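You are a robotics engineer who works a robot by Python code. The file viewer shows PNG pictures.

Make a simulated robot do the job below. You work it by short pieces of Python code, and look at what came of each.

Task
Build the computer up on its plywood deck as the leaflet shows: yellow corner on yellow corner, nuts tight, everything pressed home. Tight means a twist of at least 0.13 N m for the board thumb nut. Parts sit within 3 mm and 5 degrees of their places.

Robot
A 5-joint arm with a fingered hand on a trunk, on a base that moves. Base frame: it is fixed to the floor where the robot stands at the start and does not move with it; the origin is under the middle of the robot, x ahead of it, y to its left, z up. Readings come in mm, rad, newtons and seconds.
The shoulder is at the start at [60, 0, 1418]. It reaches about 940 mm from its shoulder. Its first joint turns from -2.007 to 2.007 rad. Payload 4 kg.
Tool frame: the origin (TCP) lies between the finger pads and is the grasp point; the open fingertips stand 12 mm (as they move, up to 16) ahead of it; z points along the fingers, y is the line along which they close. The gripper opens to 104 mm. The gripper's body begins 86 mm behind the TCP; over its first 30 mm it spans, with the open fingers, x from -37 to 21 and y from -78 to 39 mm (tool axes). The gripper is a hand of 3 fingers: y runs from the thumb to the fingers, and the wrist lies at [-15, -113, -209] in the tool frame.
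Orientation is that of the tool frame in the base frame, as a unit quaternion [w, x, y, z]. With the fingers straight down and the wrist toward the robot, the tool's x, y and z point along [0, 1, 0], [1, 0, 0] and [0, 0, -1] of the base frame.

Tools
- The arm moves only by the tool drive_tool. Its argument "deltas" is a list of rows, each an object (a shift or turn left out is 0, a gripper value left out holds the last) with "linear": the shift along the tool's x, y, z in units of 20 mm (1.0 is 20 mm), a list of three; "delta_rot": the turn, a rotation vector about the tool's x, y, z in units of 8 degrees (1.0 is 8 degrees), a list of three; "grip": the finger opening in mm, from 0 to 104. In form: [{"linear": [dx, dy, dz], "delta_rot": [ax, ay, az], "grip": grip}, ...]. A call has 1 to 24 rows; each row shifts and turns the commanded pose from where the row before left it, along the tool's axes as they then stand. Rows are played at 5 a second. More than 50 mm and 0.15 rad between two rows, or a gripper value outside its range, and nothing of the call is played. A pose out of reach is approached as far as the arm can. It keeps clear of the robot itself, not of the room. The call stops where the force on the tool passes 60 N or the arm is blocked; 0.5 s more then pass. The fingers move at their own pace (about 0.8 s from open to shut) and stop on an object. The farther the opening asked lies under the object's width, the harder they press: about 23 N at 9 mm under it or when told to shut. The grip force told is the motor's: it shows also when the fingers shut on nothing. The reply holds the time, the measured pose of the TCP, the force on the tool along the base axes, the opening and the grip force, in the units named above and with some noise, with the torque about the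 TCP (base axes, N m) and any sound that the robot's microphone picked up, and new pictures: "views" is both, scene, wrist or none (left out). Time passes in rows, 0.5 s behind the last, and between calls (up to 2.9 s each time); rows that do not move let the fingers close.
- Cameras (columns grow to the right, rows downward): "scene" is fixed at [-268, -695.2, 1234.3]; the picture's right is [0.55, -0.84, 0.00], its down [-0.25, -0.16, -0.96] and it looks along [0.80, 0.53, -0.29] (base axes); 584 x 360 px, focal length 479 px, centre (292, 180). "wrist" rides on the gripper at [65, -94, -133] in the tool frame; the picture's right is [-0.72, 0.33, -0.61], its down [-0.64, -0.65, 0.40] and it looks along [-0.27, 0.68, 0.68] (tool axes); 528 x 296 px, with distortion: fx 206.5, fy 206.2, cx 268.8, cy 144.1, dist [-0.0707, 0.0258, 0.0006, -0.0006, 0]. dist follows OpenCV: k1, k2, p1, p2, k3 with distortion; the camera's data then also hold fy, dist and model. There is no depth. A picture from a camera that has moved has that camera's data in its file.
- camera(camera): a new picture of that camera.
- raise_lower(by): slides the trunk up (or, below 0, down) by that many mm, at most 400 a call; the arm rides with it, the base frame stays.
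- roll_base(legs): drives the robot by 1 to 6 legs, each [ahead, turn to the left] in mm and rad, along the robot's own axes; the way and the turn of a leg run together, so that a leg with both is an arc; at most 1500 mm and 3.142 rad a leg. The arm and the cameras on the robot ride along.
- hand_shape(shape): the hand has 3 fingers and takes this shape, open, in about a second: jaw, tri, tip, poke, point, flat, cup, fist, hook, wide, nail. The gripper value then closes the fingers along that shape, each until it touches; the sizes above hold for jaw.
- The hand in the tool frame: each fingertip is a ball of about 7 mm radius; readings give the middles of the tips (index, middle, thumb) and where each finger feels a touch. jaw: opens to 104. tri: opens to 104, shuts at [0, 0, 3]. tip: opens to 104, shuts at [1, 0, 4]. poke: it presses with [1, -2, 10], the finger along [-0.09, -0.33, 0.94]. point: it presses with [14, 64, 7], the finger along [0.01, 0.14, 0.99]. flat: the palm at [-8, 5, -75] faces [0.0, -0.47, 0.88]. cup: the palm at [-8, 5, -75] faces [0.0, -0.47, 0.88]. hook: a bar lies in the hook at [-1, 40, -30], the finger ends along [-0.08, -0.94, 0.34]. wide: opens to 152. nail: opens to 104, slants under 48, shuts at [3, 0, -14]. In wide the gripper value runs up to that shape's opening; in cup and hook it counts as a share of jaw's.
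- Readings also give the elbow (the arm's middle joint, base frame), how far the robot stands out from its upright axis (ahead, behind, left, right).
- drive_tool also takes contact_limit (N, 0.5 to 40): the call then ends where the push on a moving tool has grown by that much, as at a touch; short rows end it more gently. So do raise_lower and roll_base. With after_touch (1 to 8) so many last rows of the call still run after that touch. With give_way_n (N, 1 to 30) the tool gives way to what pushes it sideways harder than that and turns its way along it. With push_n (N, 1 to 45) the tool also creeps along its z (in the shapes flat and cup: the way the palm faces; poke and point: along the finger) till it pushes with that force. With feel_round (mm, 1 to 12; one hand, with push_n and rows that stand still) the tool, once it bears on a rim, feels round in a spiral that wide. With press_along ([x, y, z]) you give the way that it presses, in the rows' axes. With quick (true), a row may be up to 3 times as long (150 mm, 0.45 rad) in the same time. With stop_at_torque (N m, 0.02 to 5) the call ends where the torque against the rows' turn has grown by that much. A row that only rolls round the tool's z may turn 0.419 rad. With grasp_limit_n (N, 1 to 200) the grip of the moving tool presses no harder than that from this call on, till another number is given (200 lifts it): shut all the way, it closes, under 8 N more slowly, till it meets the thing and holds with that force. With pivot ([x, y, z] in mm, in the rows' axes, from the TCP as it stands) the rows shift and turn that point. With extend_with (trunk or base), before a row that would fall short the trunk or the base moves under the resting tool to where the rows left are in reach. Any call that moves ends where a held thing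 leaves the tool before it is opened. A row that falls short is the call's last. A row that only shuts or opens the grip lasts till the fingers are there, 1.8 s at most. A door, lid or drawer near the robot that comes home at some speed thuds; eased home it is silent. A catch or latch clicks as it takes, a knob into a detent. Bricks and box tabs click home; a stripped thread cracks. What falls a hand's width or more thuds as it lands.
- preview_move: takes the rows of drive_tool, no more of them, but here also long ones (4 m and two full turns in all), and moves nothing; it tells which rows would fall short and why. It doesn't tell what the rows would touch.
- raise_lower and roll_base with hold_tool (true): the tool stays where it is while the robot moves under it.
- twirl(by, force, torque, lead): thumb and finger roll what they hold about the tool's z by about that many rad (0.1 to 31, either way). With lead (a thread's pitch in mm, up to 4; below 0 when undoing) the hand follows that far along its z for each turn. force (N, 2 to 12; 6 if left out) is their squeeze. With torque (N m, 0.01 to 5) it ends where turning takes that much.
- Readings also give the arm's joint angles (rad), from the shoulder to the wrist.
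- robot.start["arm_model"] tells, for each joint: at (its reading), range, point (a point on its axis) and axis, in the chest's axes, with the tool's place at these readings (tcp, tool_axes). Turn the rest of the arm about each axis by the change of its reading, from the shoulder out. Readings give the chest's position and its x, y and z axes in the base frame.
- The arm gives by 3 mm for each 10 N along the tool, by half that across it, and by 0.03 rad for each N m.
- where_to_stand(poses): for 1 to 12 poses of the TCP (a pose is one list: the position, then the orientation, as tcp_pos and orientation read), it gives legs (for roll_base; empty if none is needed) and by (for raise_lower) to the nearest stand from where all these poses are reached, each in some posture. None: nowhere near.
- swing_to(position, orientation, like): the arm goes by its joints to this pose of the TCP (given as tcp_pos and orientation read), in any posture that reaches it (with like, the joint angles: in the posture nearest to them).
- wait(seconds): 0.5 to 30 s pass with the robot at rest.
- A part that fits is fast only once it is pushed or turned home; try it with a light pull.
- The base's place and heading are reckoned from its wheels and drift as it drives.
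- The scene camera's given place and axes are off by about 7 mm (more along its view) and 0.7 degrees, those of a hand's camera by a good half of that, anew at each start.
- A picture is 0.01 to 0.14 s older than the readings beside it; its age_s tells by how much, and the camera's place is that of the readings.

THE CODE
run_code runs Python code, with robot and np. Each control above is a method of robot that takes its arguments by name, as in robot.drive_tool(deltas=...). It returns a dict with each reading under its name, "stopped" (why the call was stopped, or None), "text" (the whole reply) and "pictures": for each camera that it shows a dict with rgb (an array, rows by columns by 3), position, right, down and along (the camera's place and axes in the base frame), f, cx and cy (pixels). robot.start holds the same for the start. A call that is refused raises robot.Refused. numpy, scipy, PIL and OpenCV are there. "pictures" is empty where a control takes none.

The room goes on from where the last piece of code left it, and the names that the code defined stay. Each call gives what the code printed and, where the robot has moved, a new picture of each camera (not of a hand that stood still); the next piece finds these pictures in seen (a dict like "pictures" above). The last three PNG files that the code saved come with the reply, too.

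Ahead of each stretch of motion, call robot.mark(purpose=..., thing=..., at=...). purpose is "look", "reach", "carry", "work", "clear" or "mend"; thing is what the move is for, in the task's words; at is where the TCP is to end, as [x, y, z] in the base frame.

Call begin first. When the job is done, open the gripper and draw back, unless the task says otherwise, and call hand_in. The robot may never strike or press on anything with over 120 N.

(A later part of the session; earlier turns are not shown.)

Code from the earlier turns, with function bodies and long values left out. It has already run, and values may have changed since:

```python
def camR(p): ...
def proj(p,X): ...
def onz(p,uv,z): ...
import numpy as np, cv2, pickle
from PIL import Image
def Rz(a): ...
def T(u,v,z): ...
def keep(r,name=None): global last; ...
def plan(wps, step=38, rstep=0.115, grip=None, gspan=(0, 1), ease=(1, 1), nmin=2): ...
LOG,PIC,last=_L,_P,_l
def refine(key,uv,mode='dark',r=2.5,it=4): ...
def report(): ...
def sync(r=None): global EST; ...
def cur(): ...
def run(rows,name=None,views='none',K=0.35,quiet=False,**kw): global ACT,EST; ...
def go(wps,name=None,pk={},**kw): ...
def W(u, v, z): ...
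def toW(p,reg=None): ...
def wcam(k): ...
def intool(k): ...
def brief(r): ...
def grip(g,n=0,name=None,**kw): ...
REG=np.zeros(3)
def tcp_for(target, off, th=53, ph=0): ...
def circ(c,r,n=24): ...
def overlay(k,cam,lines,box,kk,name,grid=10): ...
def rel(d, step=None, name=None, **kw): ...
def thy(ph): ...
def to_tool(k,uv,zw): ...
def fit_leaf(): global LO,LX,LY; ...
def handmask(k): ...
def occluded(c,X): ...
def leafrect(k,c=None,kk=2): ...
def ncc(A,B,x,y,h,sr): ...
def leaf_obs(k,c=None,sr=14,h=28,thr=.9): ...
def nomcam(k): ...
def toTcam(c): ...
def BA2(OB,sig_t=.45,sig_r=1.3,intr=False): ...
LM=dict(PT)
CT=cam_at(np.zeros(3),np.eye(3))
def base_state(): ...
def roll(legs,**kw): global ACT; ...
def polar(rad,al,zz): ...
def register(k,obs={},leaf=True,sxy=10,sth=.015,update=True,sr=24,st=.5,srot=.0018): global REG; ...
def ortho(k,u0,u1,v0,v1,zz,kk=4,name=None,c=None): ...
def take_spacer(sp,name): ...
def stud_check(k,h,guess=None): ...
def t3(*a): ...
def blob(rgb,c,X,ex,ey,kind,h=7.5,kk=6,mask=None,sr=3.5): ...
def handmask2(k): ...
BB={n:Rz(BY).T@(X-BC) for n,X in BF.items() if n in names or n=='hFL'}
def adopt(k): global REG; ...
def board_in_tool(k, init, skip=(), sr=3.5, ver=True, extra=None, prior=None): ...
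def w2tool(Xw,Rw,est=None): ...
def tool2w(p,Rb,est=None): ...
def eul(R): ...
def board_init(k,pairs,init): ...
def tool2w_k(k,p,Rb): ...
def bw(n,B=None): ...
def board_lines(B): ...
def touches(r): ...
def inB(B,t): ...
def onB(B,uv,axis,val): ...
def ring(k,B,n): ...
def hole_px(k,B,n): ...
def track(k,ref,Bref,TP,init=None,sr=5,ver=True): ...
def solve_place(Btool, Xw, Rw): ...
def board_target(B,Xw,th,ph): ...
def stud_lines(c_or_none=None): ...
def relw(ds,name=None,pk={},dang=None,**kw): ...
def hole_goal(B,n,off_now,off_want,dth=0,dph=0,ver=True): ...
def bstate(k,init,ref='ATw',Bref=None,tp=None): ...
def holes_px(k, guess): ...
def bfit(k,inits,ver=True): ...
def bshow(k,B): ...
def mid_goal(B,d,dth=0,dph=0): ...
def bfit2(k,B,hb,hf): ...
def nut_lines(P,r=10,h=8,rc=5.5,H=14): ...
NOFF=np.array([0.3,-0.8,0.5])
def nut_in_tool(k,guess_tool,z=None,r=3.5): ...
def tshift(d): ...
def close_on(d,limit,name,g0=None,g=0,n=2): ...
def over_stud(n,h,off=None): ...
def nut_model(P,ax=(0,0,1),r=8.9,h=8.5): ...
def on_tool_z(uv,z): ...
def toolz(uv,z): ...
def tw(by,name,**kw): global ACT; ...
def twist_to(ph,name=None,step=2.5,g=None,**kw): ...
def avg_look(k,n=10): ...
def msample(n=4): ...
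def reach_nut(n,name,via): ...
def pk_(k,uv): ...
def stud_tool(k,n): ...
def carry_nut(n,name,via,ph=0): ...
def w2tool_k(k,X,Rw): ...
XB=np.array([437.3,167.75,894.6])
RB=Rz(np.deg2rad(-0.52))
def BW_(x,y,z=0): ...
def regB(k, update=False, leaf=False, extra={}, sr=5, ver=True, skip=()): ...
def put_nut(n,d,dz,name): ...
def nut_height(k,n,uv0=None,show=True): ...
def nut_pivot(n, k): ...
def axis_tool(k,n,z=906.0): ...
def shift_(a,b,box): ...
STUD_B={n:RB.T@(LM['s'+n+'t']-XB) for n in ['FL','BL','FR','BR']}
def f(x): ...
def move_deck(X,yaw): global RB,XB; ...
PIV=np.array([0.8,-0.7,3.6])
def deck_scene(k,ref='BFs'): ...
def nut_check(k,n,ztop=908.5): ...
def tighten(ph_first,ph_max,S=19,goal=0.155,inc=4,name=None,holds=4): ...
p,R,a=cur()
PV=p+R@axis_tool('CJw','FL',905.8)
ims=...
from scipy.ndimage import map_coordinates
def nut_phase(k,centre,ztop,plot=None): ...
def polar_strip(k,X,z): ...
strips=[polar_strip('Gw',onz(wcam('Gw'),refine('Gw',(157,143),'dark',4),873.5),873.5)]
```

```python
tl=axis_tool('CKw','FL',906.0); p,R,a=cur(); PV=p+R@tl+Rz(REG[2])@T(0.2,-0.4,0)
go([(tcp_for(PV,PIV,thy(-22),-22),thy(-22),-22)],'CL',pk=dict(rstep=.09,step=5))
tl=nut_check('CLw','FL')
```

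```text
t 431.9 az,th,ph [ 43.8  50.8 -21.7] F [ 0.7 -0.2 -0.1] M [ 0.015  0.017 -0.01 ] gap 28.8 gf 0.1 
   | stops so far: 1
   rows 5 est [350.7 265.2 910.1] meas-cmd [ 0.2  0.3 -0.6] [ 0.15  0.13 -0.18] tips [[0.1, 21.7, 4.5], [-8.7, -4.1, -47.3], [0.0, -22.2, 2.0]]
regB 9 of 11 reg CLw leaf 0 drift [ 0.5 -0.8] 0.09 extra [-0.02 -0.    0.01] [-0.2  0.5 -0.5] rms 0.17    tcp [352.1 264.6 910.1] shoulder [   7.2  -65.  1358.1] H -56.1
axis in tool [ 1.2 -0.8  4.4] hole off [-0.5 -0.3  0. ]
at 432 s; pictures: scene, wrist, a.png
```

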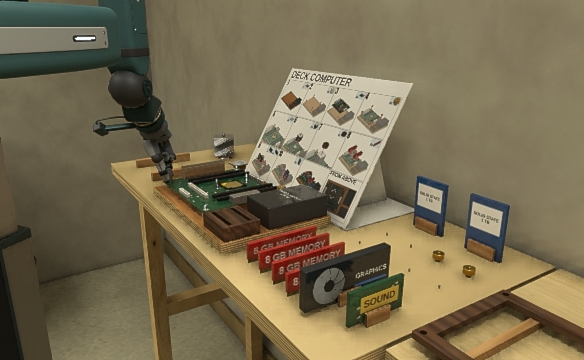

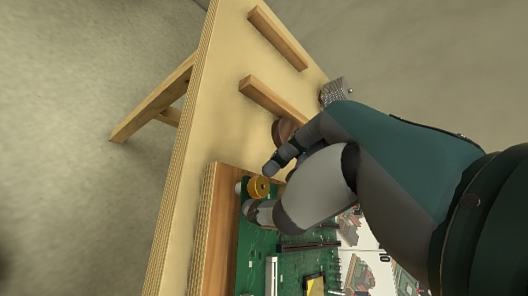

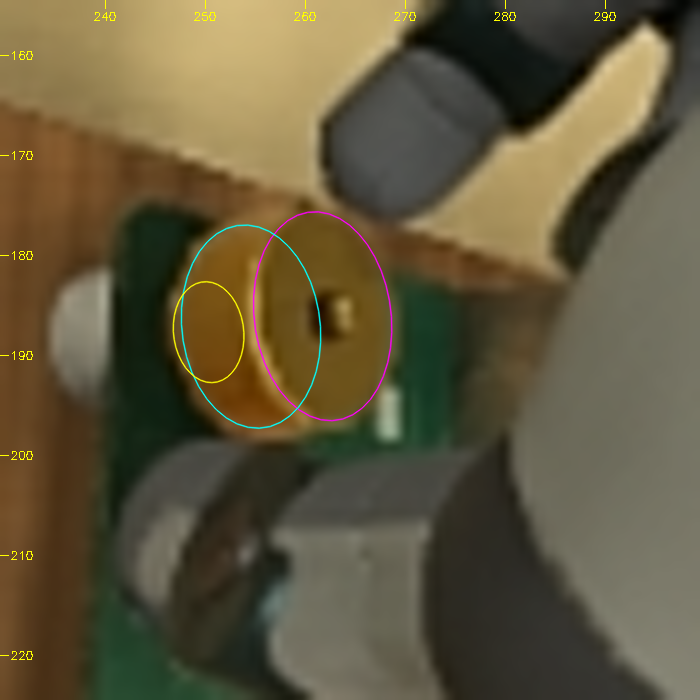

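```python
def tighten(ph_first,ph_max,S=19,goal=0.155,inc=4,name=None,holds=5,gopen=24):
    log=[]
    def rec():
        t=last['fingertips']; ph=np.rad2deg(cur()[2][2]); log.append(last['moment'][2])
        print(round(ph,1),'Mz',last['moment'][2],'F',last['force'],'idx',t[0],'th',t[2],'gf',last['grip_force'],last['stopped'] or '')
        bad=(t[2][0]-t[0][0]>3.5) or t[2][1]>-9.0 or t[2][0]>4.5 or bool(last['stopped'] and 'left' in last['stopped'])
        done=len(log)>=3 and np.mean(log[-3:])>=goal
        return bad,done
    twist_to(ph_first,g=0,grasp_limit_n=S,step=2.8,quiet=True); bad,done=rec(); ph=ph_first; nh=0
    while not(bad or done):
        if ph<ph_max-.5 and log[-1]<goal+.01: ph=min(ph+inc,ph_max); twist_to(ph,step=4,quiet=True)
        else:
            nh+=1
            if nh>holds: break
            keep(robot.wait(seconds=0.5))
        bad,done=rec()
    print('bad',bad,'done',done,'best3',max([np.mean(log[i:i+3]) for i in range(max(1,len(log)-2))]).round(3))
    sync(); grip(gopen,0,name); return log
p,R,a=cur(); PV=p+R@PIV
log=tighten(0,15,S=20,inc=5,name='CM')
tl=nut_check('CMw','FL'); deck_scene('CMs')
```

```text
0.0 Mz 0.0 F [2.6, -4.7, 1.0] idx [4.6, 11.9, 4.4] th [0.4, -13.4, 2.5] gf 19.5 
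5.0 Mz 0.05 F [3.4, -3.8, -0.1] idx [3.3, 12.0, 4.1] th [0.4, -13.4, 2.5] gf 19.7 
10.0 Mz 0.14 F [1.6, -3.2, 0.1] idx [1.8, 12.1, 4.7] th [0.4, -13.4, 2.5] gf 19.5 
15.1 Mz 0.16 F [1.9, -1.6, 1.6] idx [1.8, 12.1, 4.7] th [0.4, -13.4, 2.5] gf 20.3 
15.1 Mz 0.21 F [0.7, -1.7, 2.6] idx [1.8, 12.1, 4.7] th [0.4, -13.4, 2.5] gf 19.7 
bad False done True best3 0.17
t 438.8 az,th,ph [40.9 52.1 15. ] F [-0.   0.1 -0.7] M [-0.017  0.015 -0.01 ] gap 26.6 gf 0.1 
   | mean force: [0.61, -0.49, 0.84]
   | stops so far: 1
   rows 1 est [351.  264.5 910.2] meas-cmd [ 0.1 -1.3 -0.8] [-0.01 -0.01 -0.21] tips [[-0.3, 19.3, 4.2], [-9.0, -3.7, -47.4], [0.6, -20.0, 2.9]]
regB 9 of 10 reg CMw leaf 0 drift [ 0.1 -0.3] 0.05 extra [-0.14  0.13  0.2 ] [-0.2  0.4 -0.4] rms 0.12    tcp [352.1 262.6 910.2] shoulder [   7.1  -65.8 1358.1] H -56.09
axis in tool [0.8 0.1 4.6] hole off [-0.1 -0.3  0. ]
deck CMs 5 [436.9 159.6] -0.06 3.82
at 439 s; pictures: scene, wrist, a.png
```

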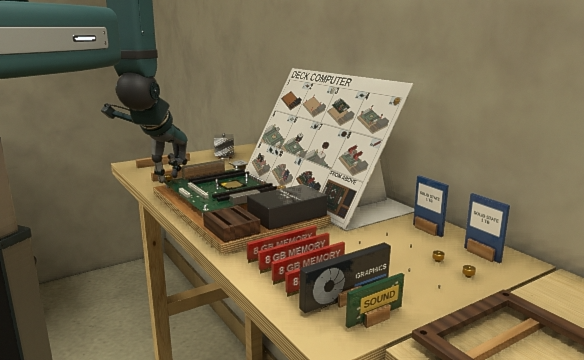

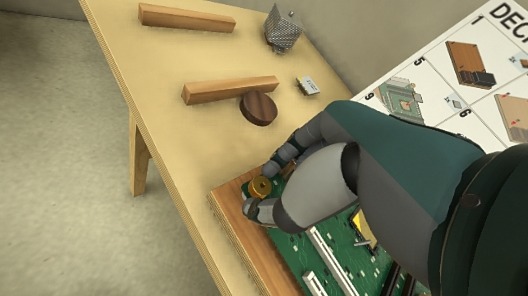

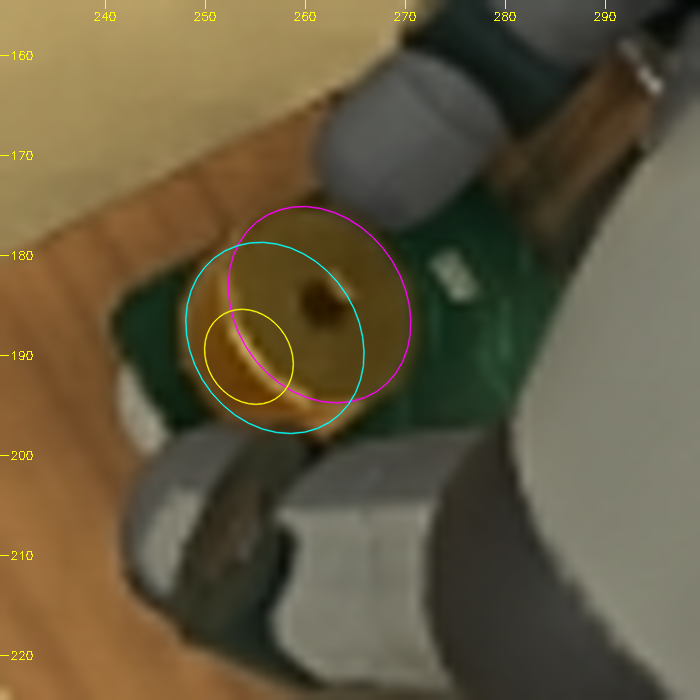

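```python
def reach_nut(n,name,via):
    tg=tcp_for(W(*(LM[n]+[-2.6,0.9,1.8])),NOFF); robot.mark(purpose='reach',thing='thumb nut',at=list(tg))
    go(via+[(tg+[0,0,34],53,0),(tg+[0,0,12],53,0),(tg,53,0)],name,pk=dict(grip=33,gspan=(0.15,.4)))
    k=name+'w'; c=wcam(k)
    obs={n:tuple(refine(k,refine(k,proj(CT,NOFF),'dark',4.5),'dark',3))}
    sh=np.array(obs[n])-proj(c,LM[n])
    g=PIC[k]['rgb'].astype(float)
    for m in ['g1','g2','g3','g4','p1','p2','p3']:
        if m[0]=='p' and int(m[1])>=int(n[1]): continue
        uv=proj(c,LM[m])+sh
        if 10<uv[0]<518 and 10<uv[1]<289 and not(uv[0]>236 and uv[1]<240 and uv[1]>95):
            x,y=uv.round().astype(int); s=g[y-7:y+7,x-7:x+8]; bg=np.median(s.reshape(-1,3),0); w=np.linalg.norm(s-bg,axis=2); w=(w>45).astype(float)
            if w.sum()>8: yy,xx=np.mgrid[y-7:y+7,x-7:x+8]; obs[m]=((w*xx).sum()/w.sum(),(w*yy).sum()/w.sum())
    print(list(obs))
    register(k,obs=obs,leaf=False,update=False,st=1.5)
    c=wcam(k); M=camR(CT).T@camR(c); tl=CT['position']+M@(LM[n]-c['position']); print('nut in tool',tl.round(1))
    overlay(k,CT,nut_model(tl),(225,150,305,230),10,'a.png'); return tl
NOFF=np.array([0.0,-0.5,0.6])
p,R,a=cur(); robot.mark(purpose='clear',thing='thumb nut',at=list(p+[0,0,40]))
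tl=reach_nut('n3','CN',[(p+[0,0,20],52.5,10),(W(362,245,962),53,0),(W(450,70,975),53,0),(W(555,-130,970),53,0),(W(600,-255,940),53,0)])
```

```text
t 443.6 az,th,ph [-21.3  53.1   0.1] F [ 0.5  0.9 -0.3] M [-0.039  0.016  0.01 ] gap 33.2 gf 0.0 
   | stops so far: 1
   rows 21 est [ 609.6 -283.2  876.2] meas-cmd [-3.3 -2.   0.3] [ 0.04  0.1  -0.25] tips [[0.5, 23.2, 3.5], [-9.4, -3.6, -46.8], [-0.7, -23.5, 3.3]]
['n3', 'g1', 'g2', 'g3', 'g4', 'p1', 'p2']
reg CNw leaf 0 drift [-1.3 -0.6] 0.21 extra [ 0.23 -0.18 -0.26] [0.4 0.3 0.1] rms 0.28 [[-0.2, -0.2], [-0.6, -0.2], [0.5, 0.0], [0.2, 0.0], [-0.1, -0.0], [0.4, 0.4], [-0.1, 0.1]]
   tcp [ 609.9 -284.9  876.2] shoulder [   7.   -65.8 1358.1] H -56.1
nut in tool [2.6 2.2 2.8]
at 444 s; pictures: scene, wrist, a.png
```

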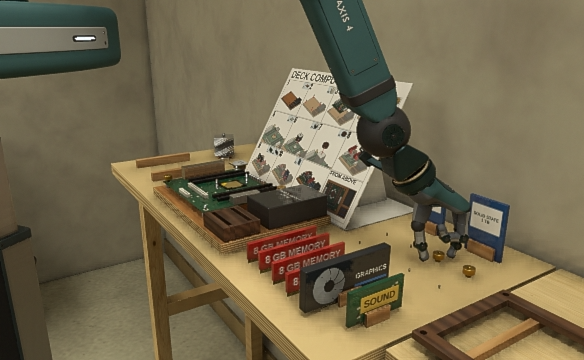

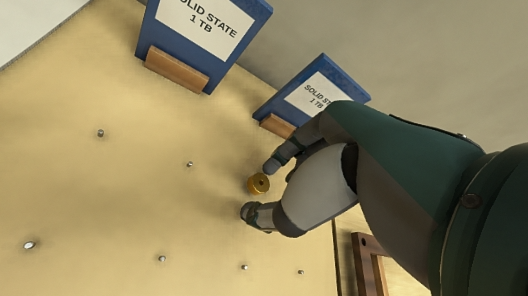

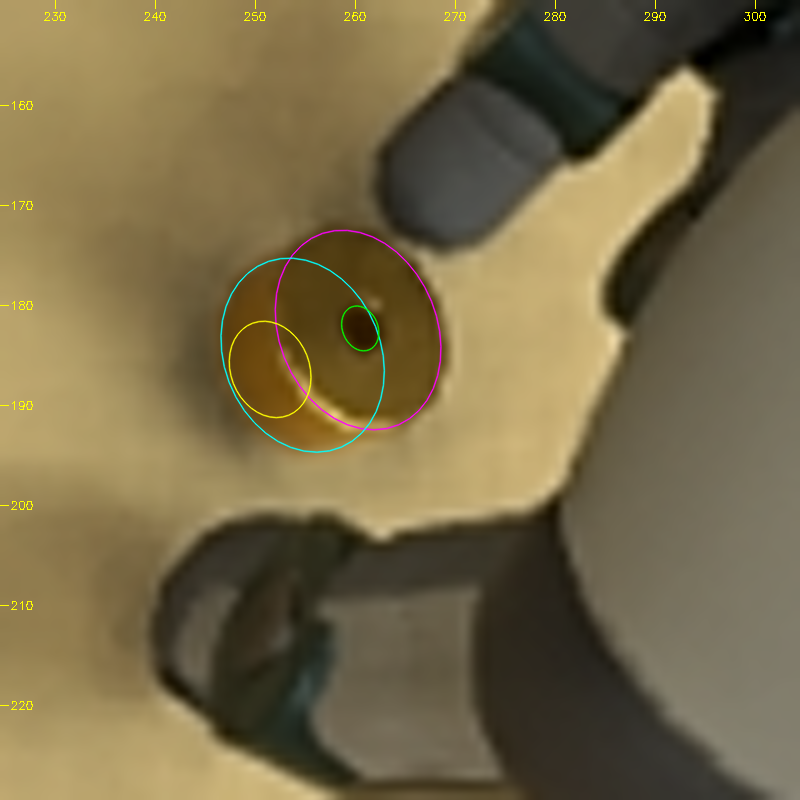

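```python
close_on(tl-NOFF,8,'CO',g0=29)
uv=refine('COw',(263,186),'dark',3); print(uv,toolz(uv,0.6),touches(last))
def carry_nut(n,name,via,ph=0):
    robot.mark(purpose='carry',thing='thumb nut',at=list(over_stud(n,-6)))
    p,R,a=cur(); tg=over_stud(n,6,np.array([0.8,-0.5,0.6]))
    rows,_=plan([(p+[0,0,14],53,0)],step=6)
    run(rows,quiet=True)
    go(via+[(tg+[0,0,16],53,0),(tg,53,0)],name)
    k=name+'w'; regB(k,sr=6)
    uv=refine(k,(262.5,185.5),'dark',2.5); P=toolz(uv,0.6); st=stud_tool(k,n); print('nut',P.round(1),'stud',st.round(1))
    S=LM['s'+n+'t']
    overlay(k,CT,nut_model(P),(232,165,282,210),15,'a.png'); overlay(k,wcam(k),[np.array([np.r_[S[:2],894.6],S]),(circ(S,2),1),(circ(np.r_[S[:2],894.6],2),1),(circ(XB+RB@BB['h'+n],5.3),2)],(232,165,282,210),15,'b.png')
    Image.fromarray(np.hstack([np.array(Image.open('a.png')),np.array(Image.open('b.png'))])).save('a.png'); import os; os.remove('b.png')
    return P,st
if touches(last)[0] is not None and touches(last)[2] is not None:
    P,st=carry_nut('FR','CP',[(W(600,-270,932),53,0),(W(535,-150,965),53,0),(W(420,0,965),53,0),(W(362,50,955),53,0)])
```

```text
t 445.9 az,th,ph [-21.2  53.1   0.3] F [0.6 0.1 0.3] M [0.033 0.025 0.01 ] gap 15.2 gf 8.2 
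   | mean force: [-0.15, 0.08, 0.0]
   | touch: [[-0.6, 8.2, 3.2], -, [0.0, -9.5, 2.8]]
   | stops so far: 1
   rows 4 est [ 612.  -282.3  873.6] meas-cmd [-2.9 -1.9 -1. ] [ 0.21 -0.01 -0.47] tips [[-0.6, 12.9, 4.0], [-8.9, -3.3, -56.0], [0.0, -15.4, 3.6]]
[263.937 185.814] [-0.669  0.071  0.6  ] [[-0.6, 8.2, 3.2], None, [0.0, -9.5, 2.8]]
t 450.6 az,th,ph [17.1 53.4  0.4] F [ 0.2 -0.2  1. ] M [-0.015 -0.017  0.02 ] gap 15.3 gf 8.3 
   | touch: [[0.1, 9.2, 3.7], -, [1.5, -9.6, 2.9]]
   | stops so far: 1
   rows 15 est [352.4  56.2 923.9] meas-cmd [-0.5 -0.1  0.2] [ 0.1   0.49 -0.32] tips [[-0.6, 12.9, 4.0], [-9.2, -1.9, -58.8], [1.1, -13.8, 1.9]]
regB 33 of 33 reg CPw leaf 0 drift [ 0. -0.] 0.0 extra [ 0.48 -0.29 -0.55] [1.3 1.8 0.2] rms 0.14    tcp [353.7  55.2 923.9] shoulder [   6.9  -65.9 1358.1] H -56.1
nut [0.3 0.2 0.6] stud [ 2.1 -0.9 21.2]
at 451 s; pictures: scene, wrist, a.png
```

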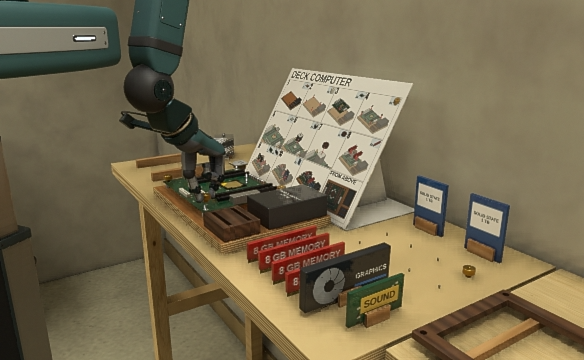

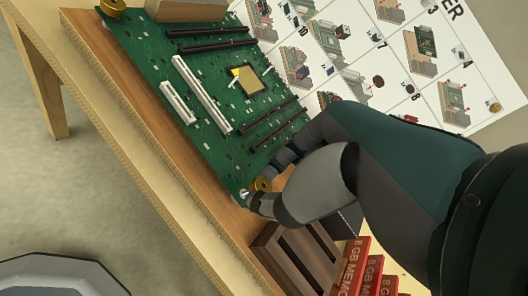

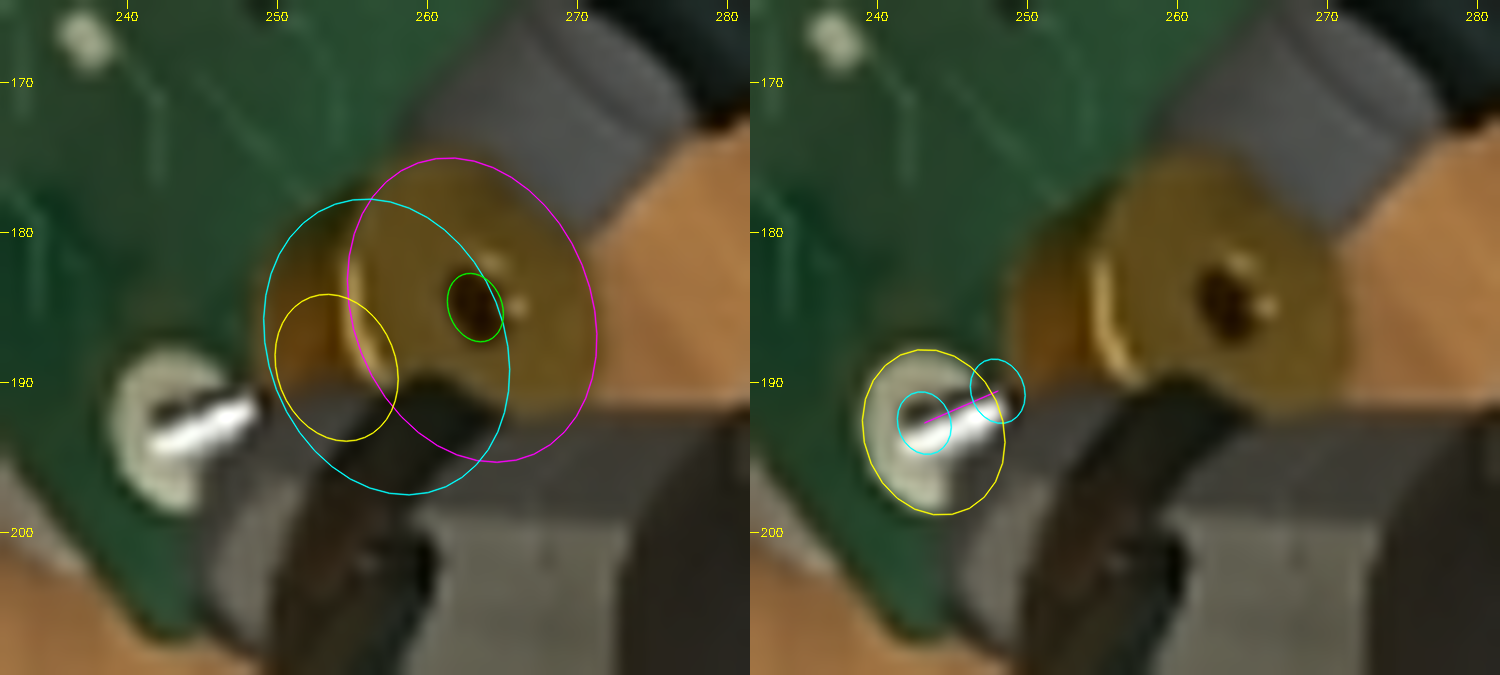

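```python
k='CPw'; register(k,update=False); B=board_in_tool(k,w2tool_k(k,XB,RB)); X,Rw=tool2w_k(k,*B); print(X.round(2),eul(Rw))
move_deck((X[0],X[1],894.6),eul(Rw)[2])
st=put_nut('FR',(0.7,-1.5),14.2,'CQ')
```

```text
reg CPw leaf 49 drift [-1.7  0.7] -0.08 extra [-0.07  0.05  0.09] [ 0.6  4.2 -0.4] rms 0.05 []
   tcp [355.3  55.  923.9] shoulder [   6.9  -65.9 1358.1] H -56.1
board CPw n 31 good 31 med 0.1 shift [0.15 1.55 1.25] turn deg [-0.14  0.14 -0.17] sd [0.04 0.13 0.11 1.04 1.08 0.69]
[438.23 160.9  893.34] [ 0.18 -0.09  0.37]
t 453.3 az,th,ph [17.2 53.3  0.2] F [0.1 0.3 1.2] M [-0.013 -0.071  0.01 ] gap 16.4 gf 7.8 STOP
   | touch: [[1.1, 9.2, 4.3], -, [0.8, -9.2, 1.8]]
   | stops so far: 1
   | stopped in row 10: the force on the tool changed by as much as was asked; the commanded pose now lies on the row's line, as far along as the tool got
   rows 10 est [351.4  56.3 910.6] meas-cmd [ 0.7 -0.2  0.9] [-0.    0.23 -0.02] tips [[-0.6, 12.9, 4.0], [-9.2, -1.9, -58.8], [1.5, -14.6, 2.1]]
regB 32 of 32 reg CQw leaf 0 drift [ 0. -0.] 0.0 extra [ 0.2  -0.13 -0.22] [-0.2 -1.2  0.4] rms 0.12    tcp [354.   55.7 910.6] shoulder [   7.   -65.8 1358.1] H -56.09
stud [ 1.8 -0.   7.8] stopped in row 10: the force on the tool changed by as much as was asked; the commanded pose now lies on the row's line, as far along as the tool got
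at 453 s; pictures: scene, wrist, a.png
```

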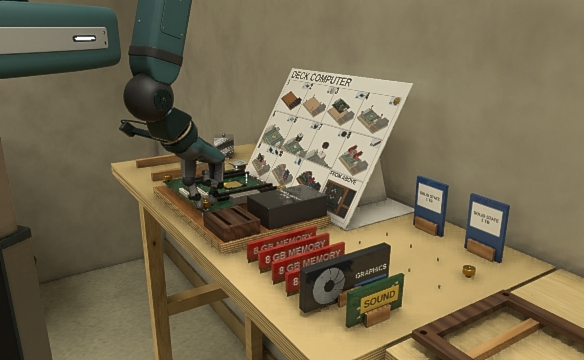

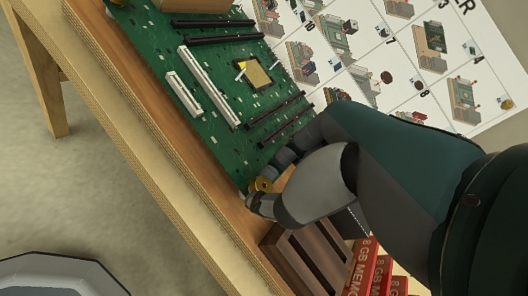

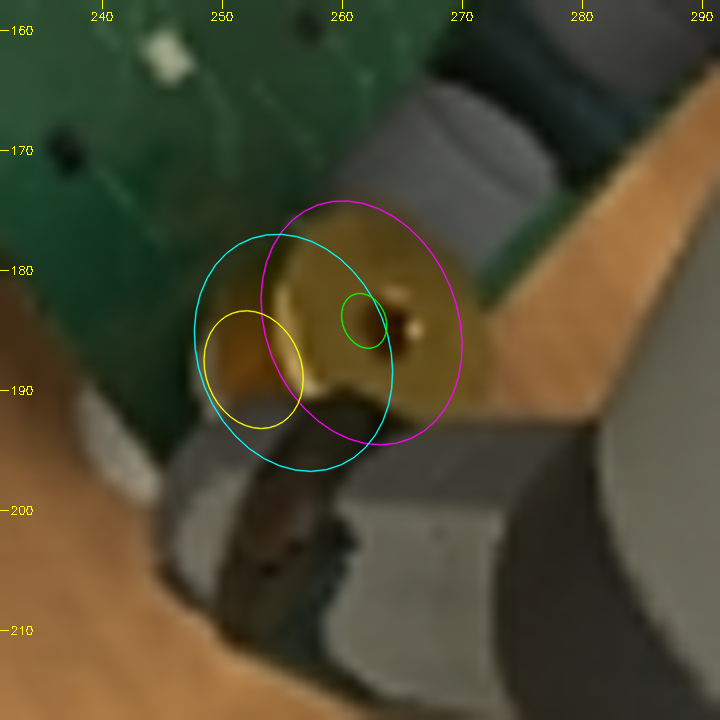

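```python
for n in ['FR','BL']: STUD_B[n]=STUD_B[n]+[0.2,-0.85,0]
move_deck(XB,eul(RB)[2])
robot.mark(purpose='work',thing='thumb nut',at=list(over_stud('FR',-8)))
go([tshift((0,0,-1.0))],pk=dict(nmin=1),quiet=True)
r=tw(24,'CR',lead=0.7,torque=0.05,force=7)
print(r['text'][-200:])
tl=nut_check('CRw','FR')
```

```text
t 503.4 az,th,ph [17.2 53.5  0.2] F [-0.4 -0.5 -0.4] M [-0.033 -0.025  0.02 ] gap 26.3 gf 0.0 STOP
   | stops so far: 1
   | fingers rolled: 19.391
   | strokes: 25
   | stopped: the twist at the wrist rose to the torque asked for
fingers rolled 19.391
tcp [351.5  56.  909.5] [[-0.5, 18.6, 4.5], [-9.1, -3.1, -52.1], [0.0, -18.3, 2.0]]
8.0]
chest axes: [[0.1822, -0.9833, 0.0], [0.9833, 0.1822, -0.0002], [0.0002, 0.0, 1.0]]
stops so far: 1
fingers rolled: 19.391
strokes: 25
stopped: the twist at the wrist rose to the torque asked for
regB 32 of 32 reg CRw leaf 0 drift [-0. -0.] 0.0 extra [ 0.12 -0.08 -0.13] [-0.  -1.   0.5] rms 0.13    tcp [353.4  55.6 909.5] shoulder [   7.   -65.9 1358.1] H -56.1
axis in tool [0.8 0.5 4.4] hole off [ 0.3 -0.7  0. ]
at 503 s; pictures: scene, wrist, a.png
```

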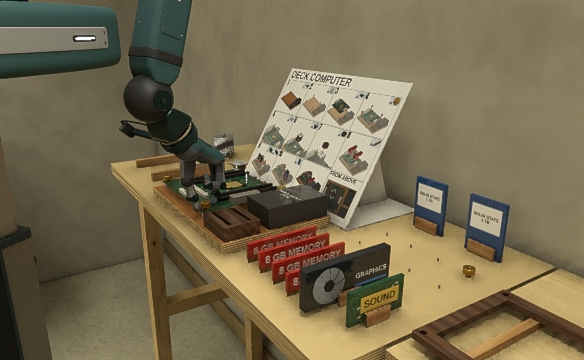

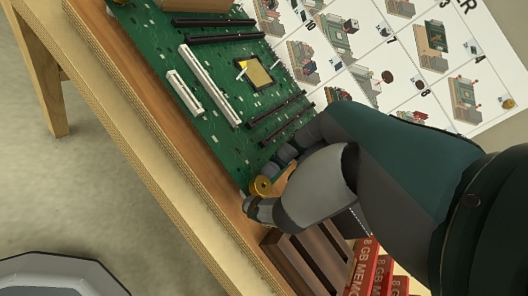

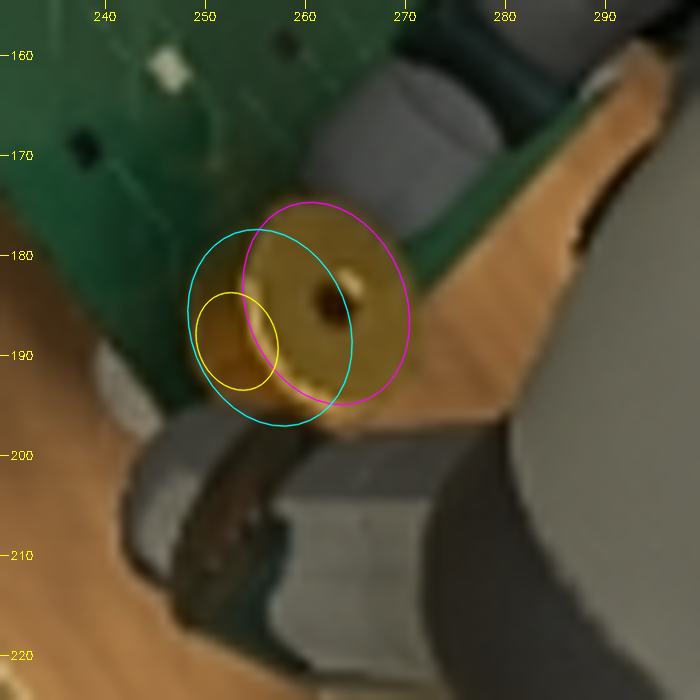

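```python
tl=axis_tool('CRw','FR',906.0); p,R,a=cur(); PV=p+R@tl+Rz(REG[2])@T(0.1,-0.3,0)
grip(30,0,quiet=True) if False else None
p0=np.rad2deg(cur()[2][2]); wps=[(tcp_for(PV,PIV,thy(x),x),thy(x),x) for x in np.linspace(p0,-36,7)[1:]]
go(wps,'CS',pk=dict(rstep=.12,step=5,grip=30,gspan=(0,.3)))
tl=nut_check('CSw','FR',909.0)
```

```text
t 505.3 az,th,ph [ 21.2  47.1 -36.1] F [ 0.4  0.8 -0.3] M [ 0.022 -0.001  0.   ] gap 29.2 gf 0.0 
   | stops so far: 1
   rows 8 est [351.6  57.8 909.4] meas-cmd [-0.3  0.4  0.3] [-0.08  0.03  0.24] tips [[-0.5, 22.1, 4.0], [-8.2, -4.0, -47.0], [-0.2, -23.3, 3.3]]
regB 13 of 15 reg CSw leaf 0 drift [-0.1  0.1] -0.02 extra [ 0.64 -0.06 -0.35] [ 0.2 -0.1  0.4] rms 0.18    tcp [353.5  57.8 909.4] shoulder [   7.1  -65.8 1358.1] H -56.1
axis in tool [ 0.8 -0.9  4.2] hole off [ 0.2 -0.2  0. ]
at 505 s; pictures: scene, wrist, a.png
```

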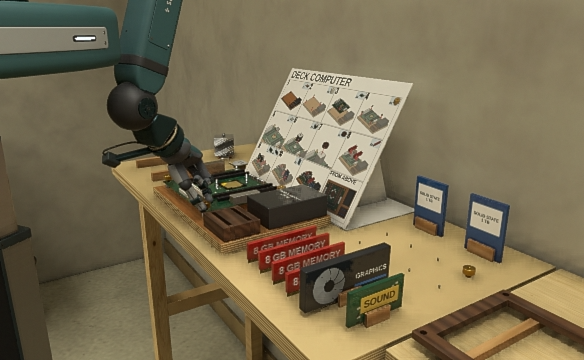

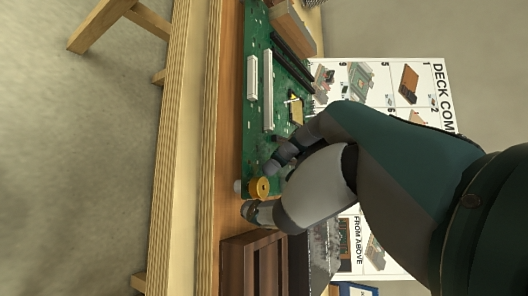

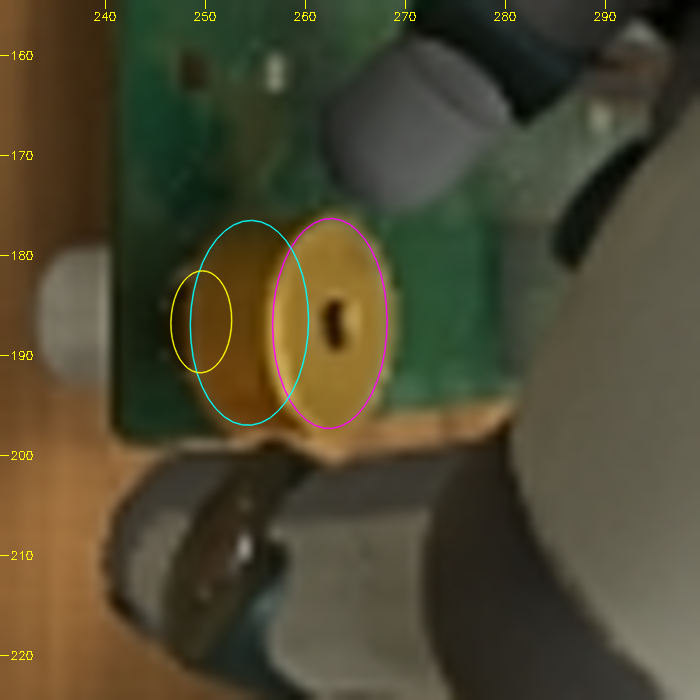

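```python
log=tighten(-10,42,S=19,inc=10.5,goal=0.16,name='CT',holds=4,gopen=29)
tl=nut_check('CTw','FR',909.0); deck_scene('CTs')
```

```text
-9.8 Mz -0.03 F [0.4, -3.2, 0.4] idx [3.4, 10.8, 4.3] th [-2.3, -15.4, 3.9] gf 18.7 
0.5 Mz 0.15 F [-0.2, -1.4, -0.2] idx [1.4, 11.8, 4.4] th [-0.6, -15.2, 3.7] gf 18.7 
11.0 Mz 0.12 F [-0.6, -0.6, -0.2] idx [1.4, 11.8, 4.4] th [0.3, -14.7, 2.4] gf 19.0 
21.6 Mz 0.16 F [-1.9, -1.1, 0.2] idx [1.4, 11.8, 4.4] th [1.2, -14.7, 2.9] gf 18.9 
22.8 Mz 0.15 F [-2.4, -0.4, 0.6] idx [1.6, 11.5, 3.6] th [1.7, -14.4, 3.3] gf 19.1 
22.7 Mz 0.12 F [-1.9, 0.0, 1.1] idx [1.6, 11.5, 3.6] th [1.7, -14.4, 3.3] gf 18.7 
22.7 Mz 0.16 F [-2.4, 0.0, 0.3] idx [1.6, 11.5, 3.6] th [1.7, -14.4, 3.3] gf 19.2 
22.7 Mz 0.13 F [-1.4, 0.0, -0.2] idx [1.6, 11.5, 3.6] th [1.7, -14.4, 3.3] gf 19.0 
22.7 Mz 0.12 F [-2.3, -0.4, -0.3] idx [1.6, 11.5, 3.6] th [1.7, -14.4, 3.3] gf 19.1 
22.7 Mz 0.13 F [-2.0, 0.5, 0.4] idx [1.6, 11.5, 3.6] th [1.7, -14.4, 3.3] gf 18.8 
bad False done False best3 0.143
t 517.5 az,th,ph [14.9 50.6 22.8] F [ 0.7 -0.  -0.5] M [-0.009 -0.004  0.01 ] gap 28.5 gf 0.0 
   | mean force: [-0.32, 0.05, -0.16]
   | stops so far: 1
   rows 1 est [352.7  54.2 908.9] meas-cmd [0.8 0.2 0.3] [ 0.11 -0.01 -0.21] tips [[-0.3, 21.6, 3.8], [-9.4, -4.1, -50.7], [0.3, -22.8, 3.3]]
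regB 32 of 32 reg CTw leaf 0 drift [ 0.  -0.1] 0.01 extra [ 0.2  -0.27 -0.36] [ 0.1  0.2 -0.1] rms 0.1    tcp [355.6  53.3 908.9] shoulder [   7.1  -65.8 1358.1] H -56.1
axis in tool [ 2.1 -2.   4. ] hole off [-0.  -0.4  0. ]
deck CTs 1 [431.8 161.6] -0.61 0.0
at 518 s; pictures: scene, wrist, a.png
```

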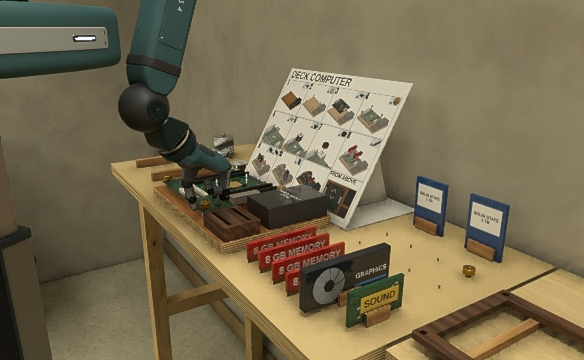

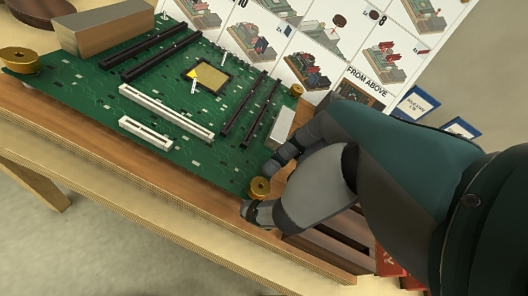

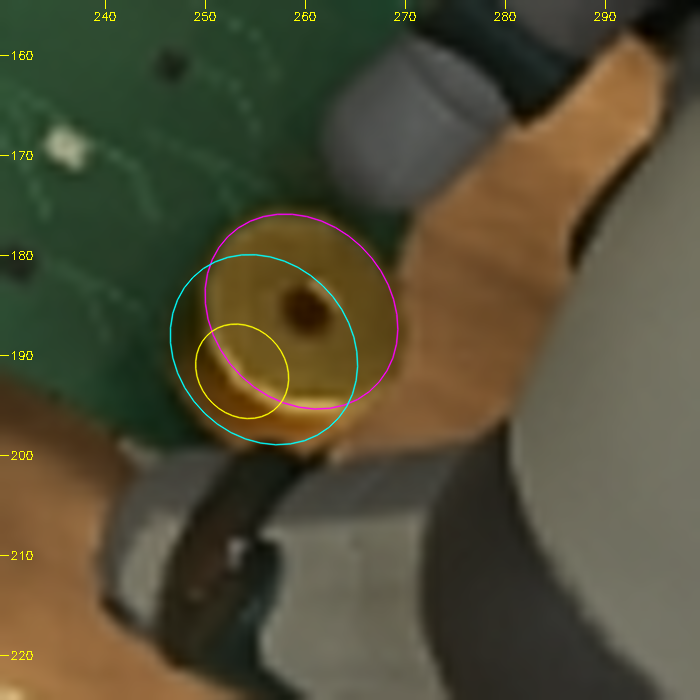

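```python
tl=axis_tool('CTw','FR',906.0); p,R,a=cur(); PV=p+R@tl+Rz(REG[2])@T(0.0,-0.3,0)
p0=np.rad2deg(cur()[2][2]); wps=[(tcp_for(PV,PIV,thy(x),x),thy(x),x) for x in np.linspace(p0,-26,7)[1:]]
go(wps,'CU',pk=dict(rstep=.13,step=5))
tl=nut_check('CUw','FR',909.0)
e=tl-[0.9,-0.8,3.9]
if np.abs(e).max()>0.6:
    p,R,a=cur(); PV=PV+R@e; go([(tcp_for(PV,PIV,thy(-26),-26),thy(-26),-26)],pk=dict(nmin=1),quiet=True)
log=tighten(-4,18,S=20,inc=7.4,goal=0.165,name='CV',holds=4,gopen=30)
tl=nut_check('CVw','FR',909.0)
```

```text
t 519.8 az,th,ph [ 20.1  49.9 -25.8] F [-0.1 -0.1 -0.6] M [ 0.016  0.039 -0.01 ] gap 28.0 gf 0.0 
   | stops so far: 1
   rows 9 est [351.5  57.6 909.2] meas-cmd [ 0.7  0.1 -0.1] [ 0.15 -0.09 -0.06] tips [[-0.3, 21.6, 3.8], [-8.7, -3.9, -48.0], [0.3, -22.8, 3.3]]
regB 21 of 23 reg CUw leaf 0 drift [-0.1  0.2] -0.03 extra [ 0.8  -0.16 -0.51] [-0.5 -1.1 -0.3] rms 0.13    tcp [353.9  57.3 909.2] shoulder [   7.1  -65.9 1358.1] H -56.1
axis in tool [ 0.8 -0.9  4.2] hole off [ 0.2 -0.2  0. ]
-3.8 Mz 0.18 F [2.2, 0.6, 0.7] idx [1.1, 12.4, 3.8] th [-1.1, -14.6, 3.0] gf 20.4 
-3.8 Mz 0.11 F [3.4, 0.0, 0.8] idx [1.1, 12.4, 3.8] th [-0.7, -15.4, 2.5] gf 20.0 
3.6 Mz 0.16 F [2.2, -3.3, -2.3] idx [0.1, 12.1, 4.6] th [-0.5, -15.1, 3.1] gf 20.7 
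11.0 Mz 0.2 F [2.0, -3.1, -3.2] idx [0.1, 12.1, 4.6] th [-0.5, -15.1, 3.1] gf 20.1 
11.0 Mz 0.18 F [0.6, -3.7, -2.0] idx [0.1, 12.1, 4.6] th [-0.5, -15.1, 3.1] gf 20.1 
bad False done True best3 0.18
t 528.3 az,th,ph [16.2 52.6 11.4] F [0.7 0.1 0.7] M [ 0.022 -0.001 -0.02 ] gap 28.9 gf 0.0 
   | mean force: [-0.07, -1.17, -0.11]
   | stops so far: 1
   rows 1 est [352.9  56.8 908.7] meas-cmd [-0.1  0.1 -0.4] [ 0.09  0.07 -0.22] tips [[-0.3, 23.2, 4.1], [-7.9, -4.5, -49.0], [1.1, -23.2, 3.0]]
regB 32 of 33 reg CVw leaf 0 drift [ 0.  -0.1] 0.01 extra [ 0.45 -0.39 -0.66] [0.3 0.2 0.1] rms 0.11    tcp [354.6  56.  908.7] shoulder [   7.1  -65.8 1358.1] H -56.09
axis in tool [ 0.1 -0.7  3.6] hole off [-0.3 -0.3  0. ]
at 528 s; pictures: scene, wrist, a.png
```

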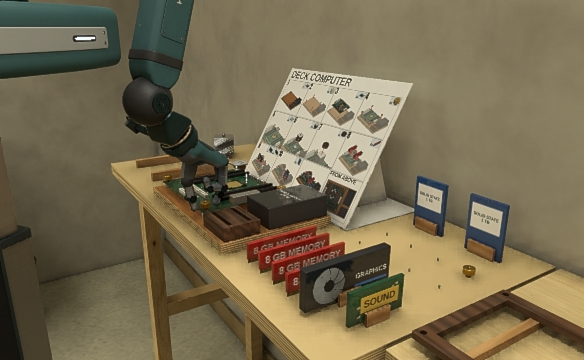

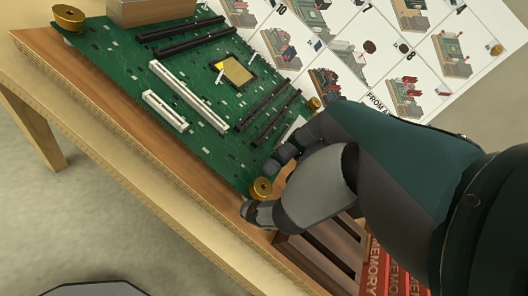

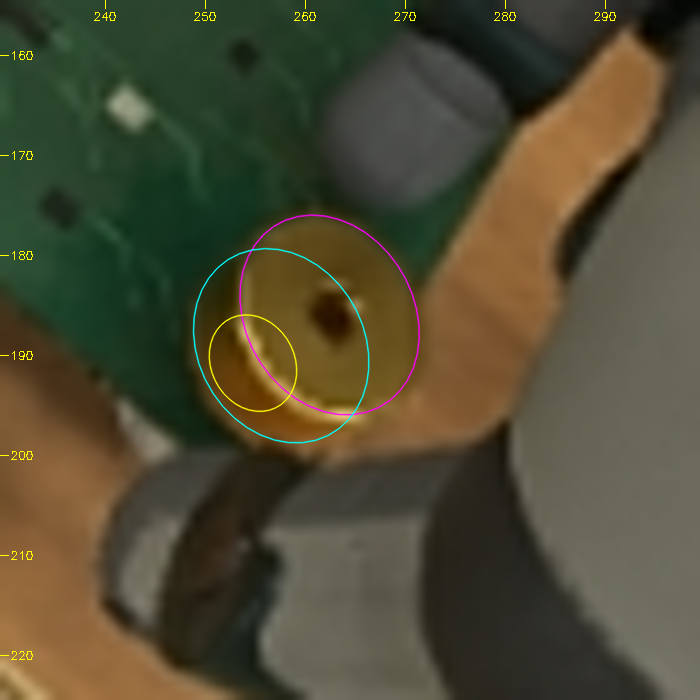

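```python
def reach_nut(n,name,via,bias=(0,0,0.6)):
    tg=tcp_for(W(*(LM[n]+bias)),NOFF); robot.mark(purpose='reach',thing='thumb nut',at=list(tg))
    go(via+[(tg+[0,0,34],53,0),(tg+[0,0,12],53,0),(tg,53,0)],name,pk=dict(grip=34,gspan=(0.15,.4)))
    k=name+'w'; c=wcam(k)
    obs={n:tuple(refine(k,refine(k,proj(CT,NOFF),'dark',4.5),'dark',3))}
    sh=np.array(obs[n])-proj(c,LM[n])
    g=PIC[k]['rgb'].astype(float)
    for m in ['g1','g2','g3','g4','p1','p2','p3']:
        if m[0]=='p' and int(m[1])>=int(n[1]): continue
        uv=proj(c,LM[m])+sh
        if 10<uv[0]<518 and 10<uv[1]<289 and not(uv[0]>236 and uv[1]<240 and uv[1]>95):
            x,y=uv.round().astype(int); s=g[y-7:y+7,x-7:x+8]; bg=np.median(s.reshape(-1,3),0); w=np.linalg.norm(s-bg,axis=2); w=(w>45).astype(float)
            if w.sum()>8: yy,xx=np.mgrid[y-7:y+7,x-7:x+8]; obs[m]=((w*xx).sum()/w.sum(),(w*yy).sum()/w.sum())
    print(list(obs))
    register(k,obs=obs,leaf=False,update=False,st=1.5)
    c=wcam(k); M=camR(CT).T@camR(c); tl=CT['position']+M@(LM[n]-c['position']); print('nut in tool',tl.round(1))
    overlay(k,CT,nut_model(tl),(225,150,305,230),10,'a.png'); return tl
p,R,a=cur(); robot.mark(purpose='clear',thing='thumb nut',at=list(p+[0,0,40]))
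tl=reach_nut('n4','CW',[(p+[0,0,20],52.8,7),(W(375,30,960),53,0),(W(470,-130,972),53,0),(W(560,-270,965),53,0),(W(602,-328,935),53,0)])
```

```text
t 532.2 az,th,ph [-26.1  53.   -0.1] F [-0.3  0.2 -0.3] M [ 0.021 -0.024  0.01 ] gap 30.7 gf 0.1 
   | stops so far: 1
   rows 17 est [ 612.2 -343.9  875.1] meas-cmd [-1.9 -1.4  1.3] [-0.05 -0.1  -0.16] tips [[0.5, 24.0, 3.9], [-9.5, -4.3, -47.1], [0.0, -25.0, 3.1]]
['n4', 'g2', 'g3', 'g4', 'p2', 'p3']
reg CWw leaf 0 drift [-1.4 -0.4] 0.16 extra [ 1.1  -0.66 -1.3 ] [0.5 0.1 0.3] rms 0.33 [[-0.9, 0.0], [-0.3, -0.1], [0.3, -0.1], [0.5, -0.0], [0.1, 0.1], [0.1, 0.2]]
   tcp [ 612.7 -345.2  875.1] shoulder [   7.1  -66.  1358.1] H -56.1
nut in tool [ 1.8 -1.   3.5]
at 532 s; pictures: scene, wrist, a.png
```

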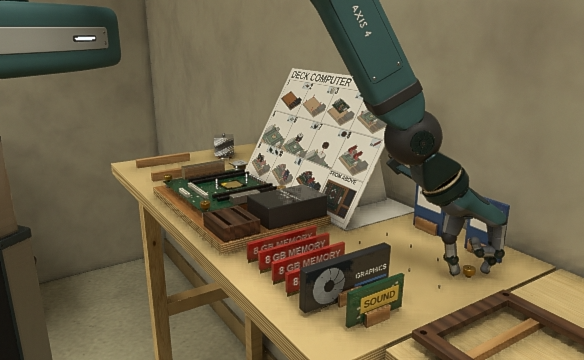

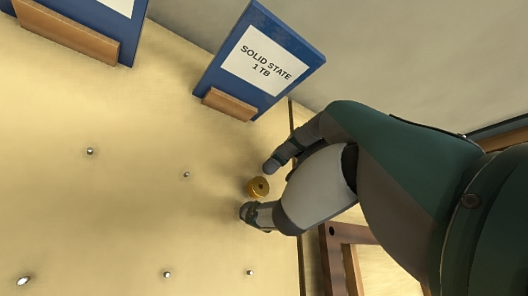

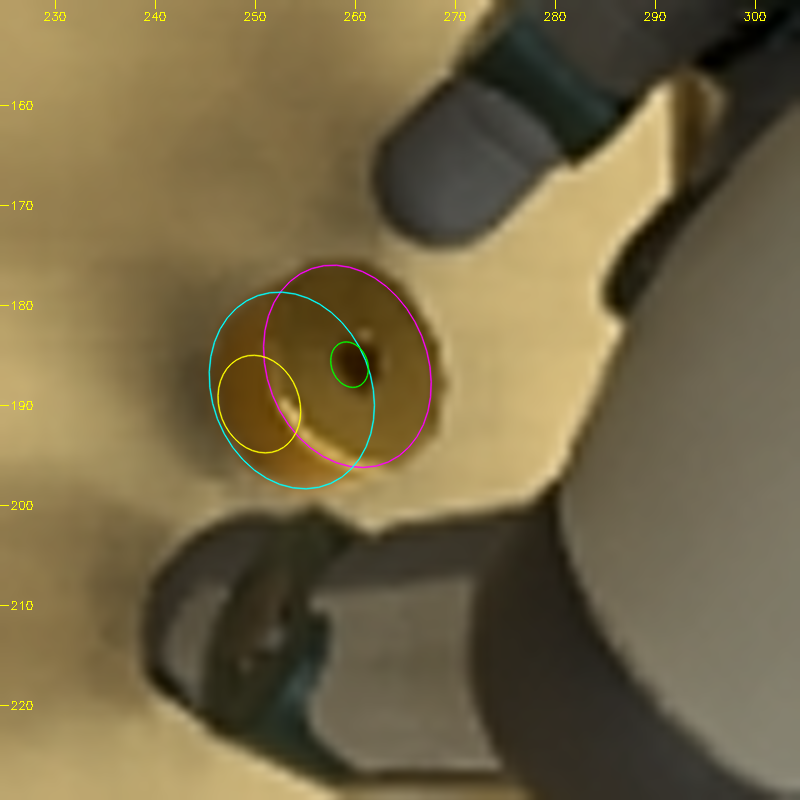

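```python
tl=toolz(refine('CWw',(260.4,186),'dark',3),2.7); print(tl)
close_on(tl-NOFF,8,'CX',g0=29)
uv=refine('CXw',(263,186),'dark',3); print(uv,toolz(uv,0.6),touches(last))
if touches(last)[0] is not None and touches(last)[2] is not None:
    P,st=carry_nut('BL','CY',[(W(600,-325,932),53,0),(W(555,-150,965),53,0),(W(525,60,968),53,0),(W(522,235,960),53,0)])
```

```text
[ 1.35  -0.922  2.7  ]
t 534.3 az,th,ph [-26.   52.9   0. ] F [ 0.3 -0.1  0.2] M [-0.012  0.028  0.01 ] gap 12.3 gf 7.6 
   | mean force: [0.16, -0.16, -0.17]
   | touch: [[0.5, 7.3, 4.4], -, [-0.1, -9.4, 2.2]]
   | stops so far: 1
   rows 4 est [ 612.1 -343.1  873.2] meas-cmd [-1.1 -1.9  0.6] [-0.01 -0.16 -0.3 ] tips [[1.5, 12.1, 4.2], [-8.3, -3.5, -55.5], [-0.3, -15.8, 3.5]]
[262.684 186.985] [-0.042 -1.683  0.6  ] [[0.5, 7.3, 4.4], None, [-0.1, -9.4, 2.2]]
t 539.9 az,th,ph [31.3 53.1 -0. ] F [-0.5  0.4  0.3] M [-0.004  0.009  0.   ] gap 12.3 gf 8.1 
   | touch: [[1.1, 7.2, 4.1], -, [0.9, -9.0, 2.7]]
   | stops so far: 1
   rows 20 est [522.8 264.9 923.6] meas-cmd [-1.6 -0.2 -0.5] [-0.02  0.13  0.01] tips [[1.5, 12.1, 4.2], [-9.0, -2.3, -57.4], [0.7, -15.9, 3.1]]
regB 5 of 5 reg CYw leaf 0 drift [-0.  0.] -0.0 extra [-0.08  0.05  0.09] [-0.  0. -0.] rms 0.05    tcp [523.9 264.4 923.6] shoulder [   7.1  -65.8 1358.1] H -56.1
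nut [ 0.6 -1.4  0.6] stud [ 1.6 -0.7 20.3]
at 540 s; pictures: scene, wrist, a.png
```

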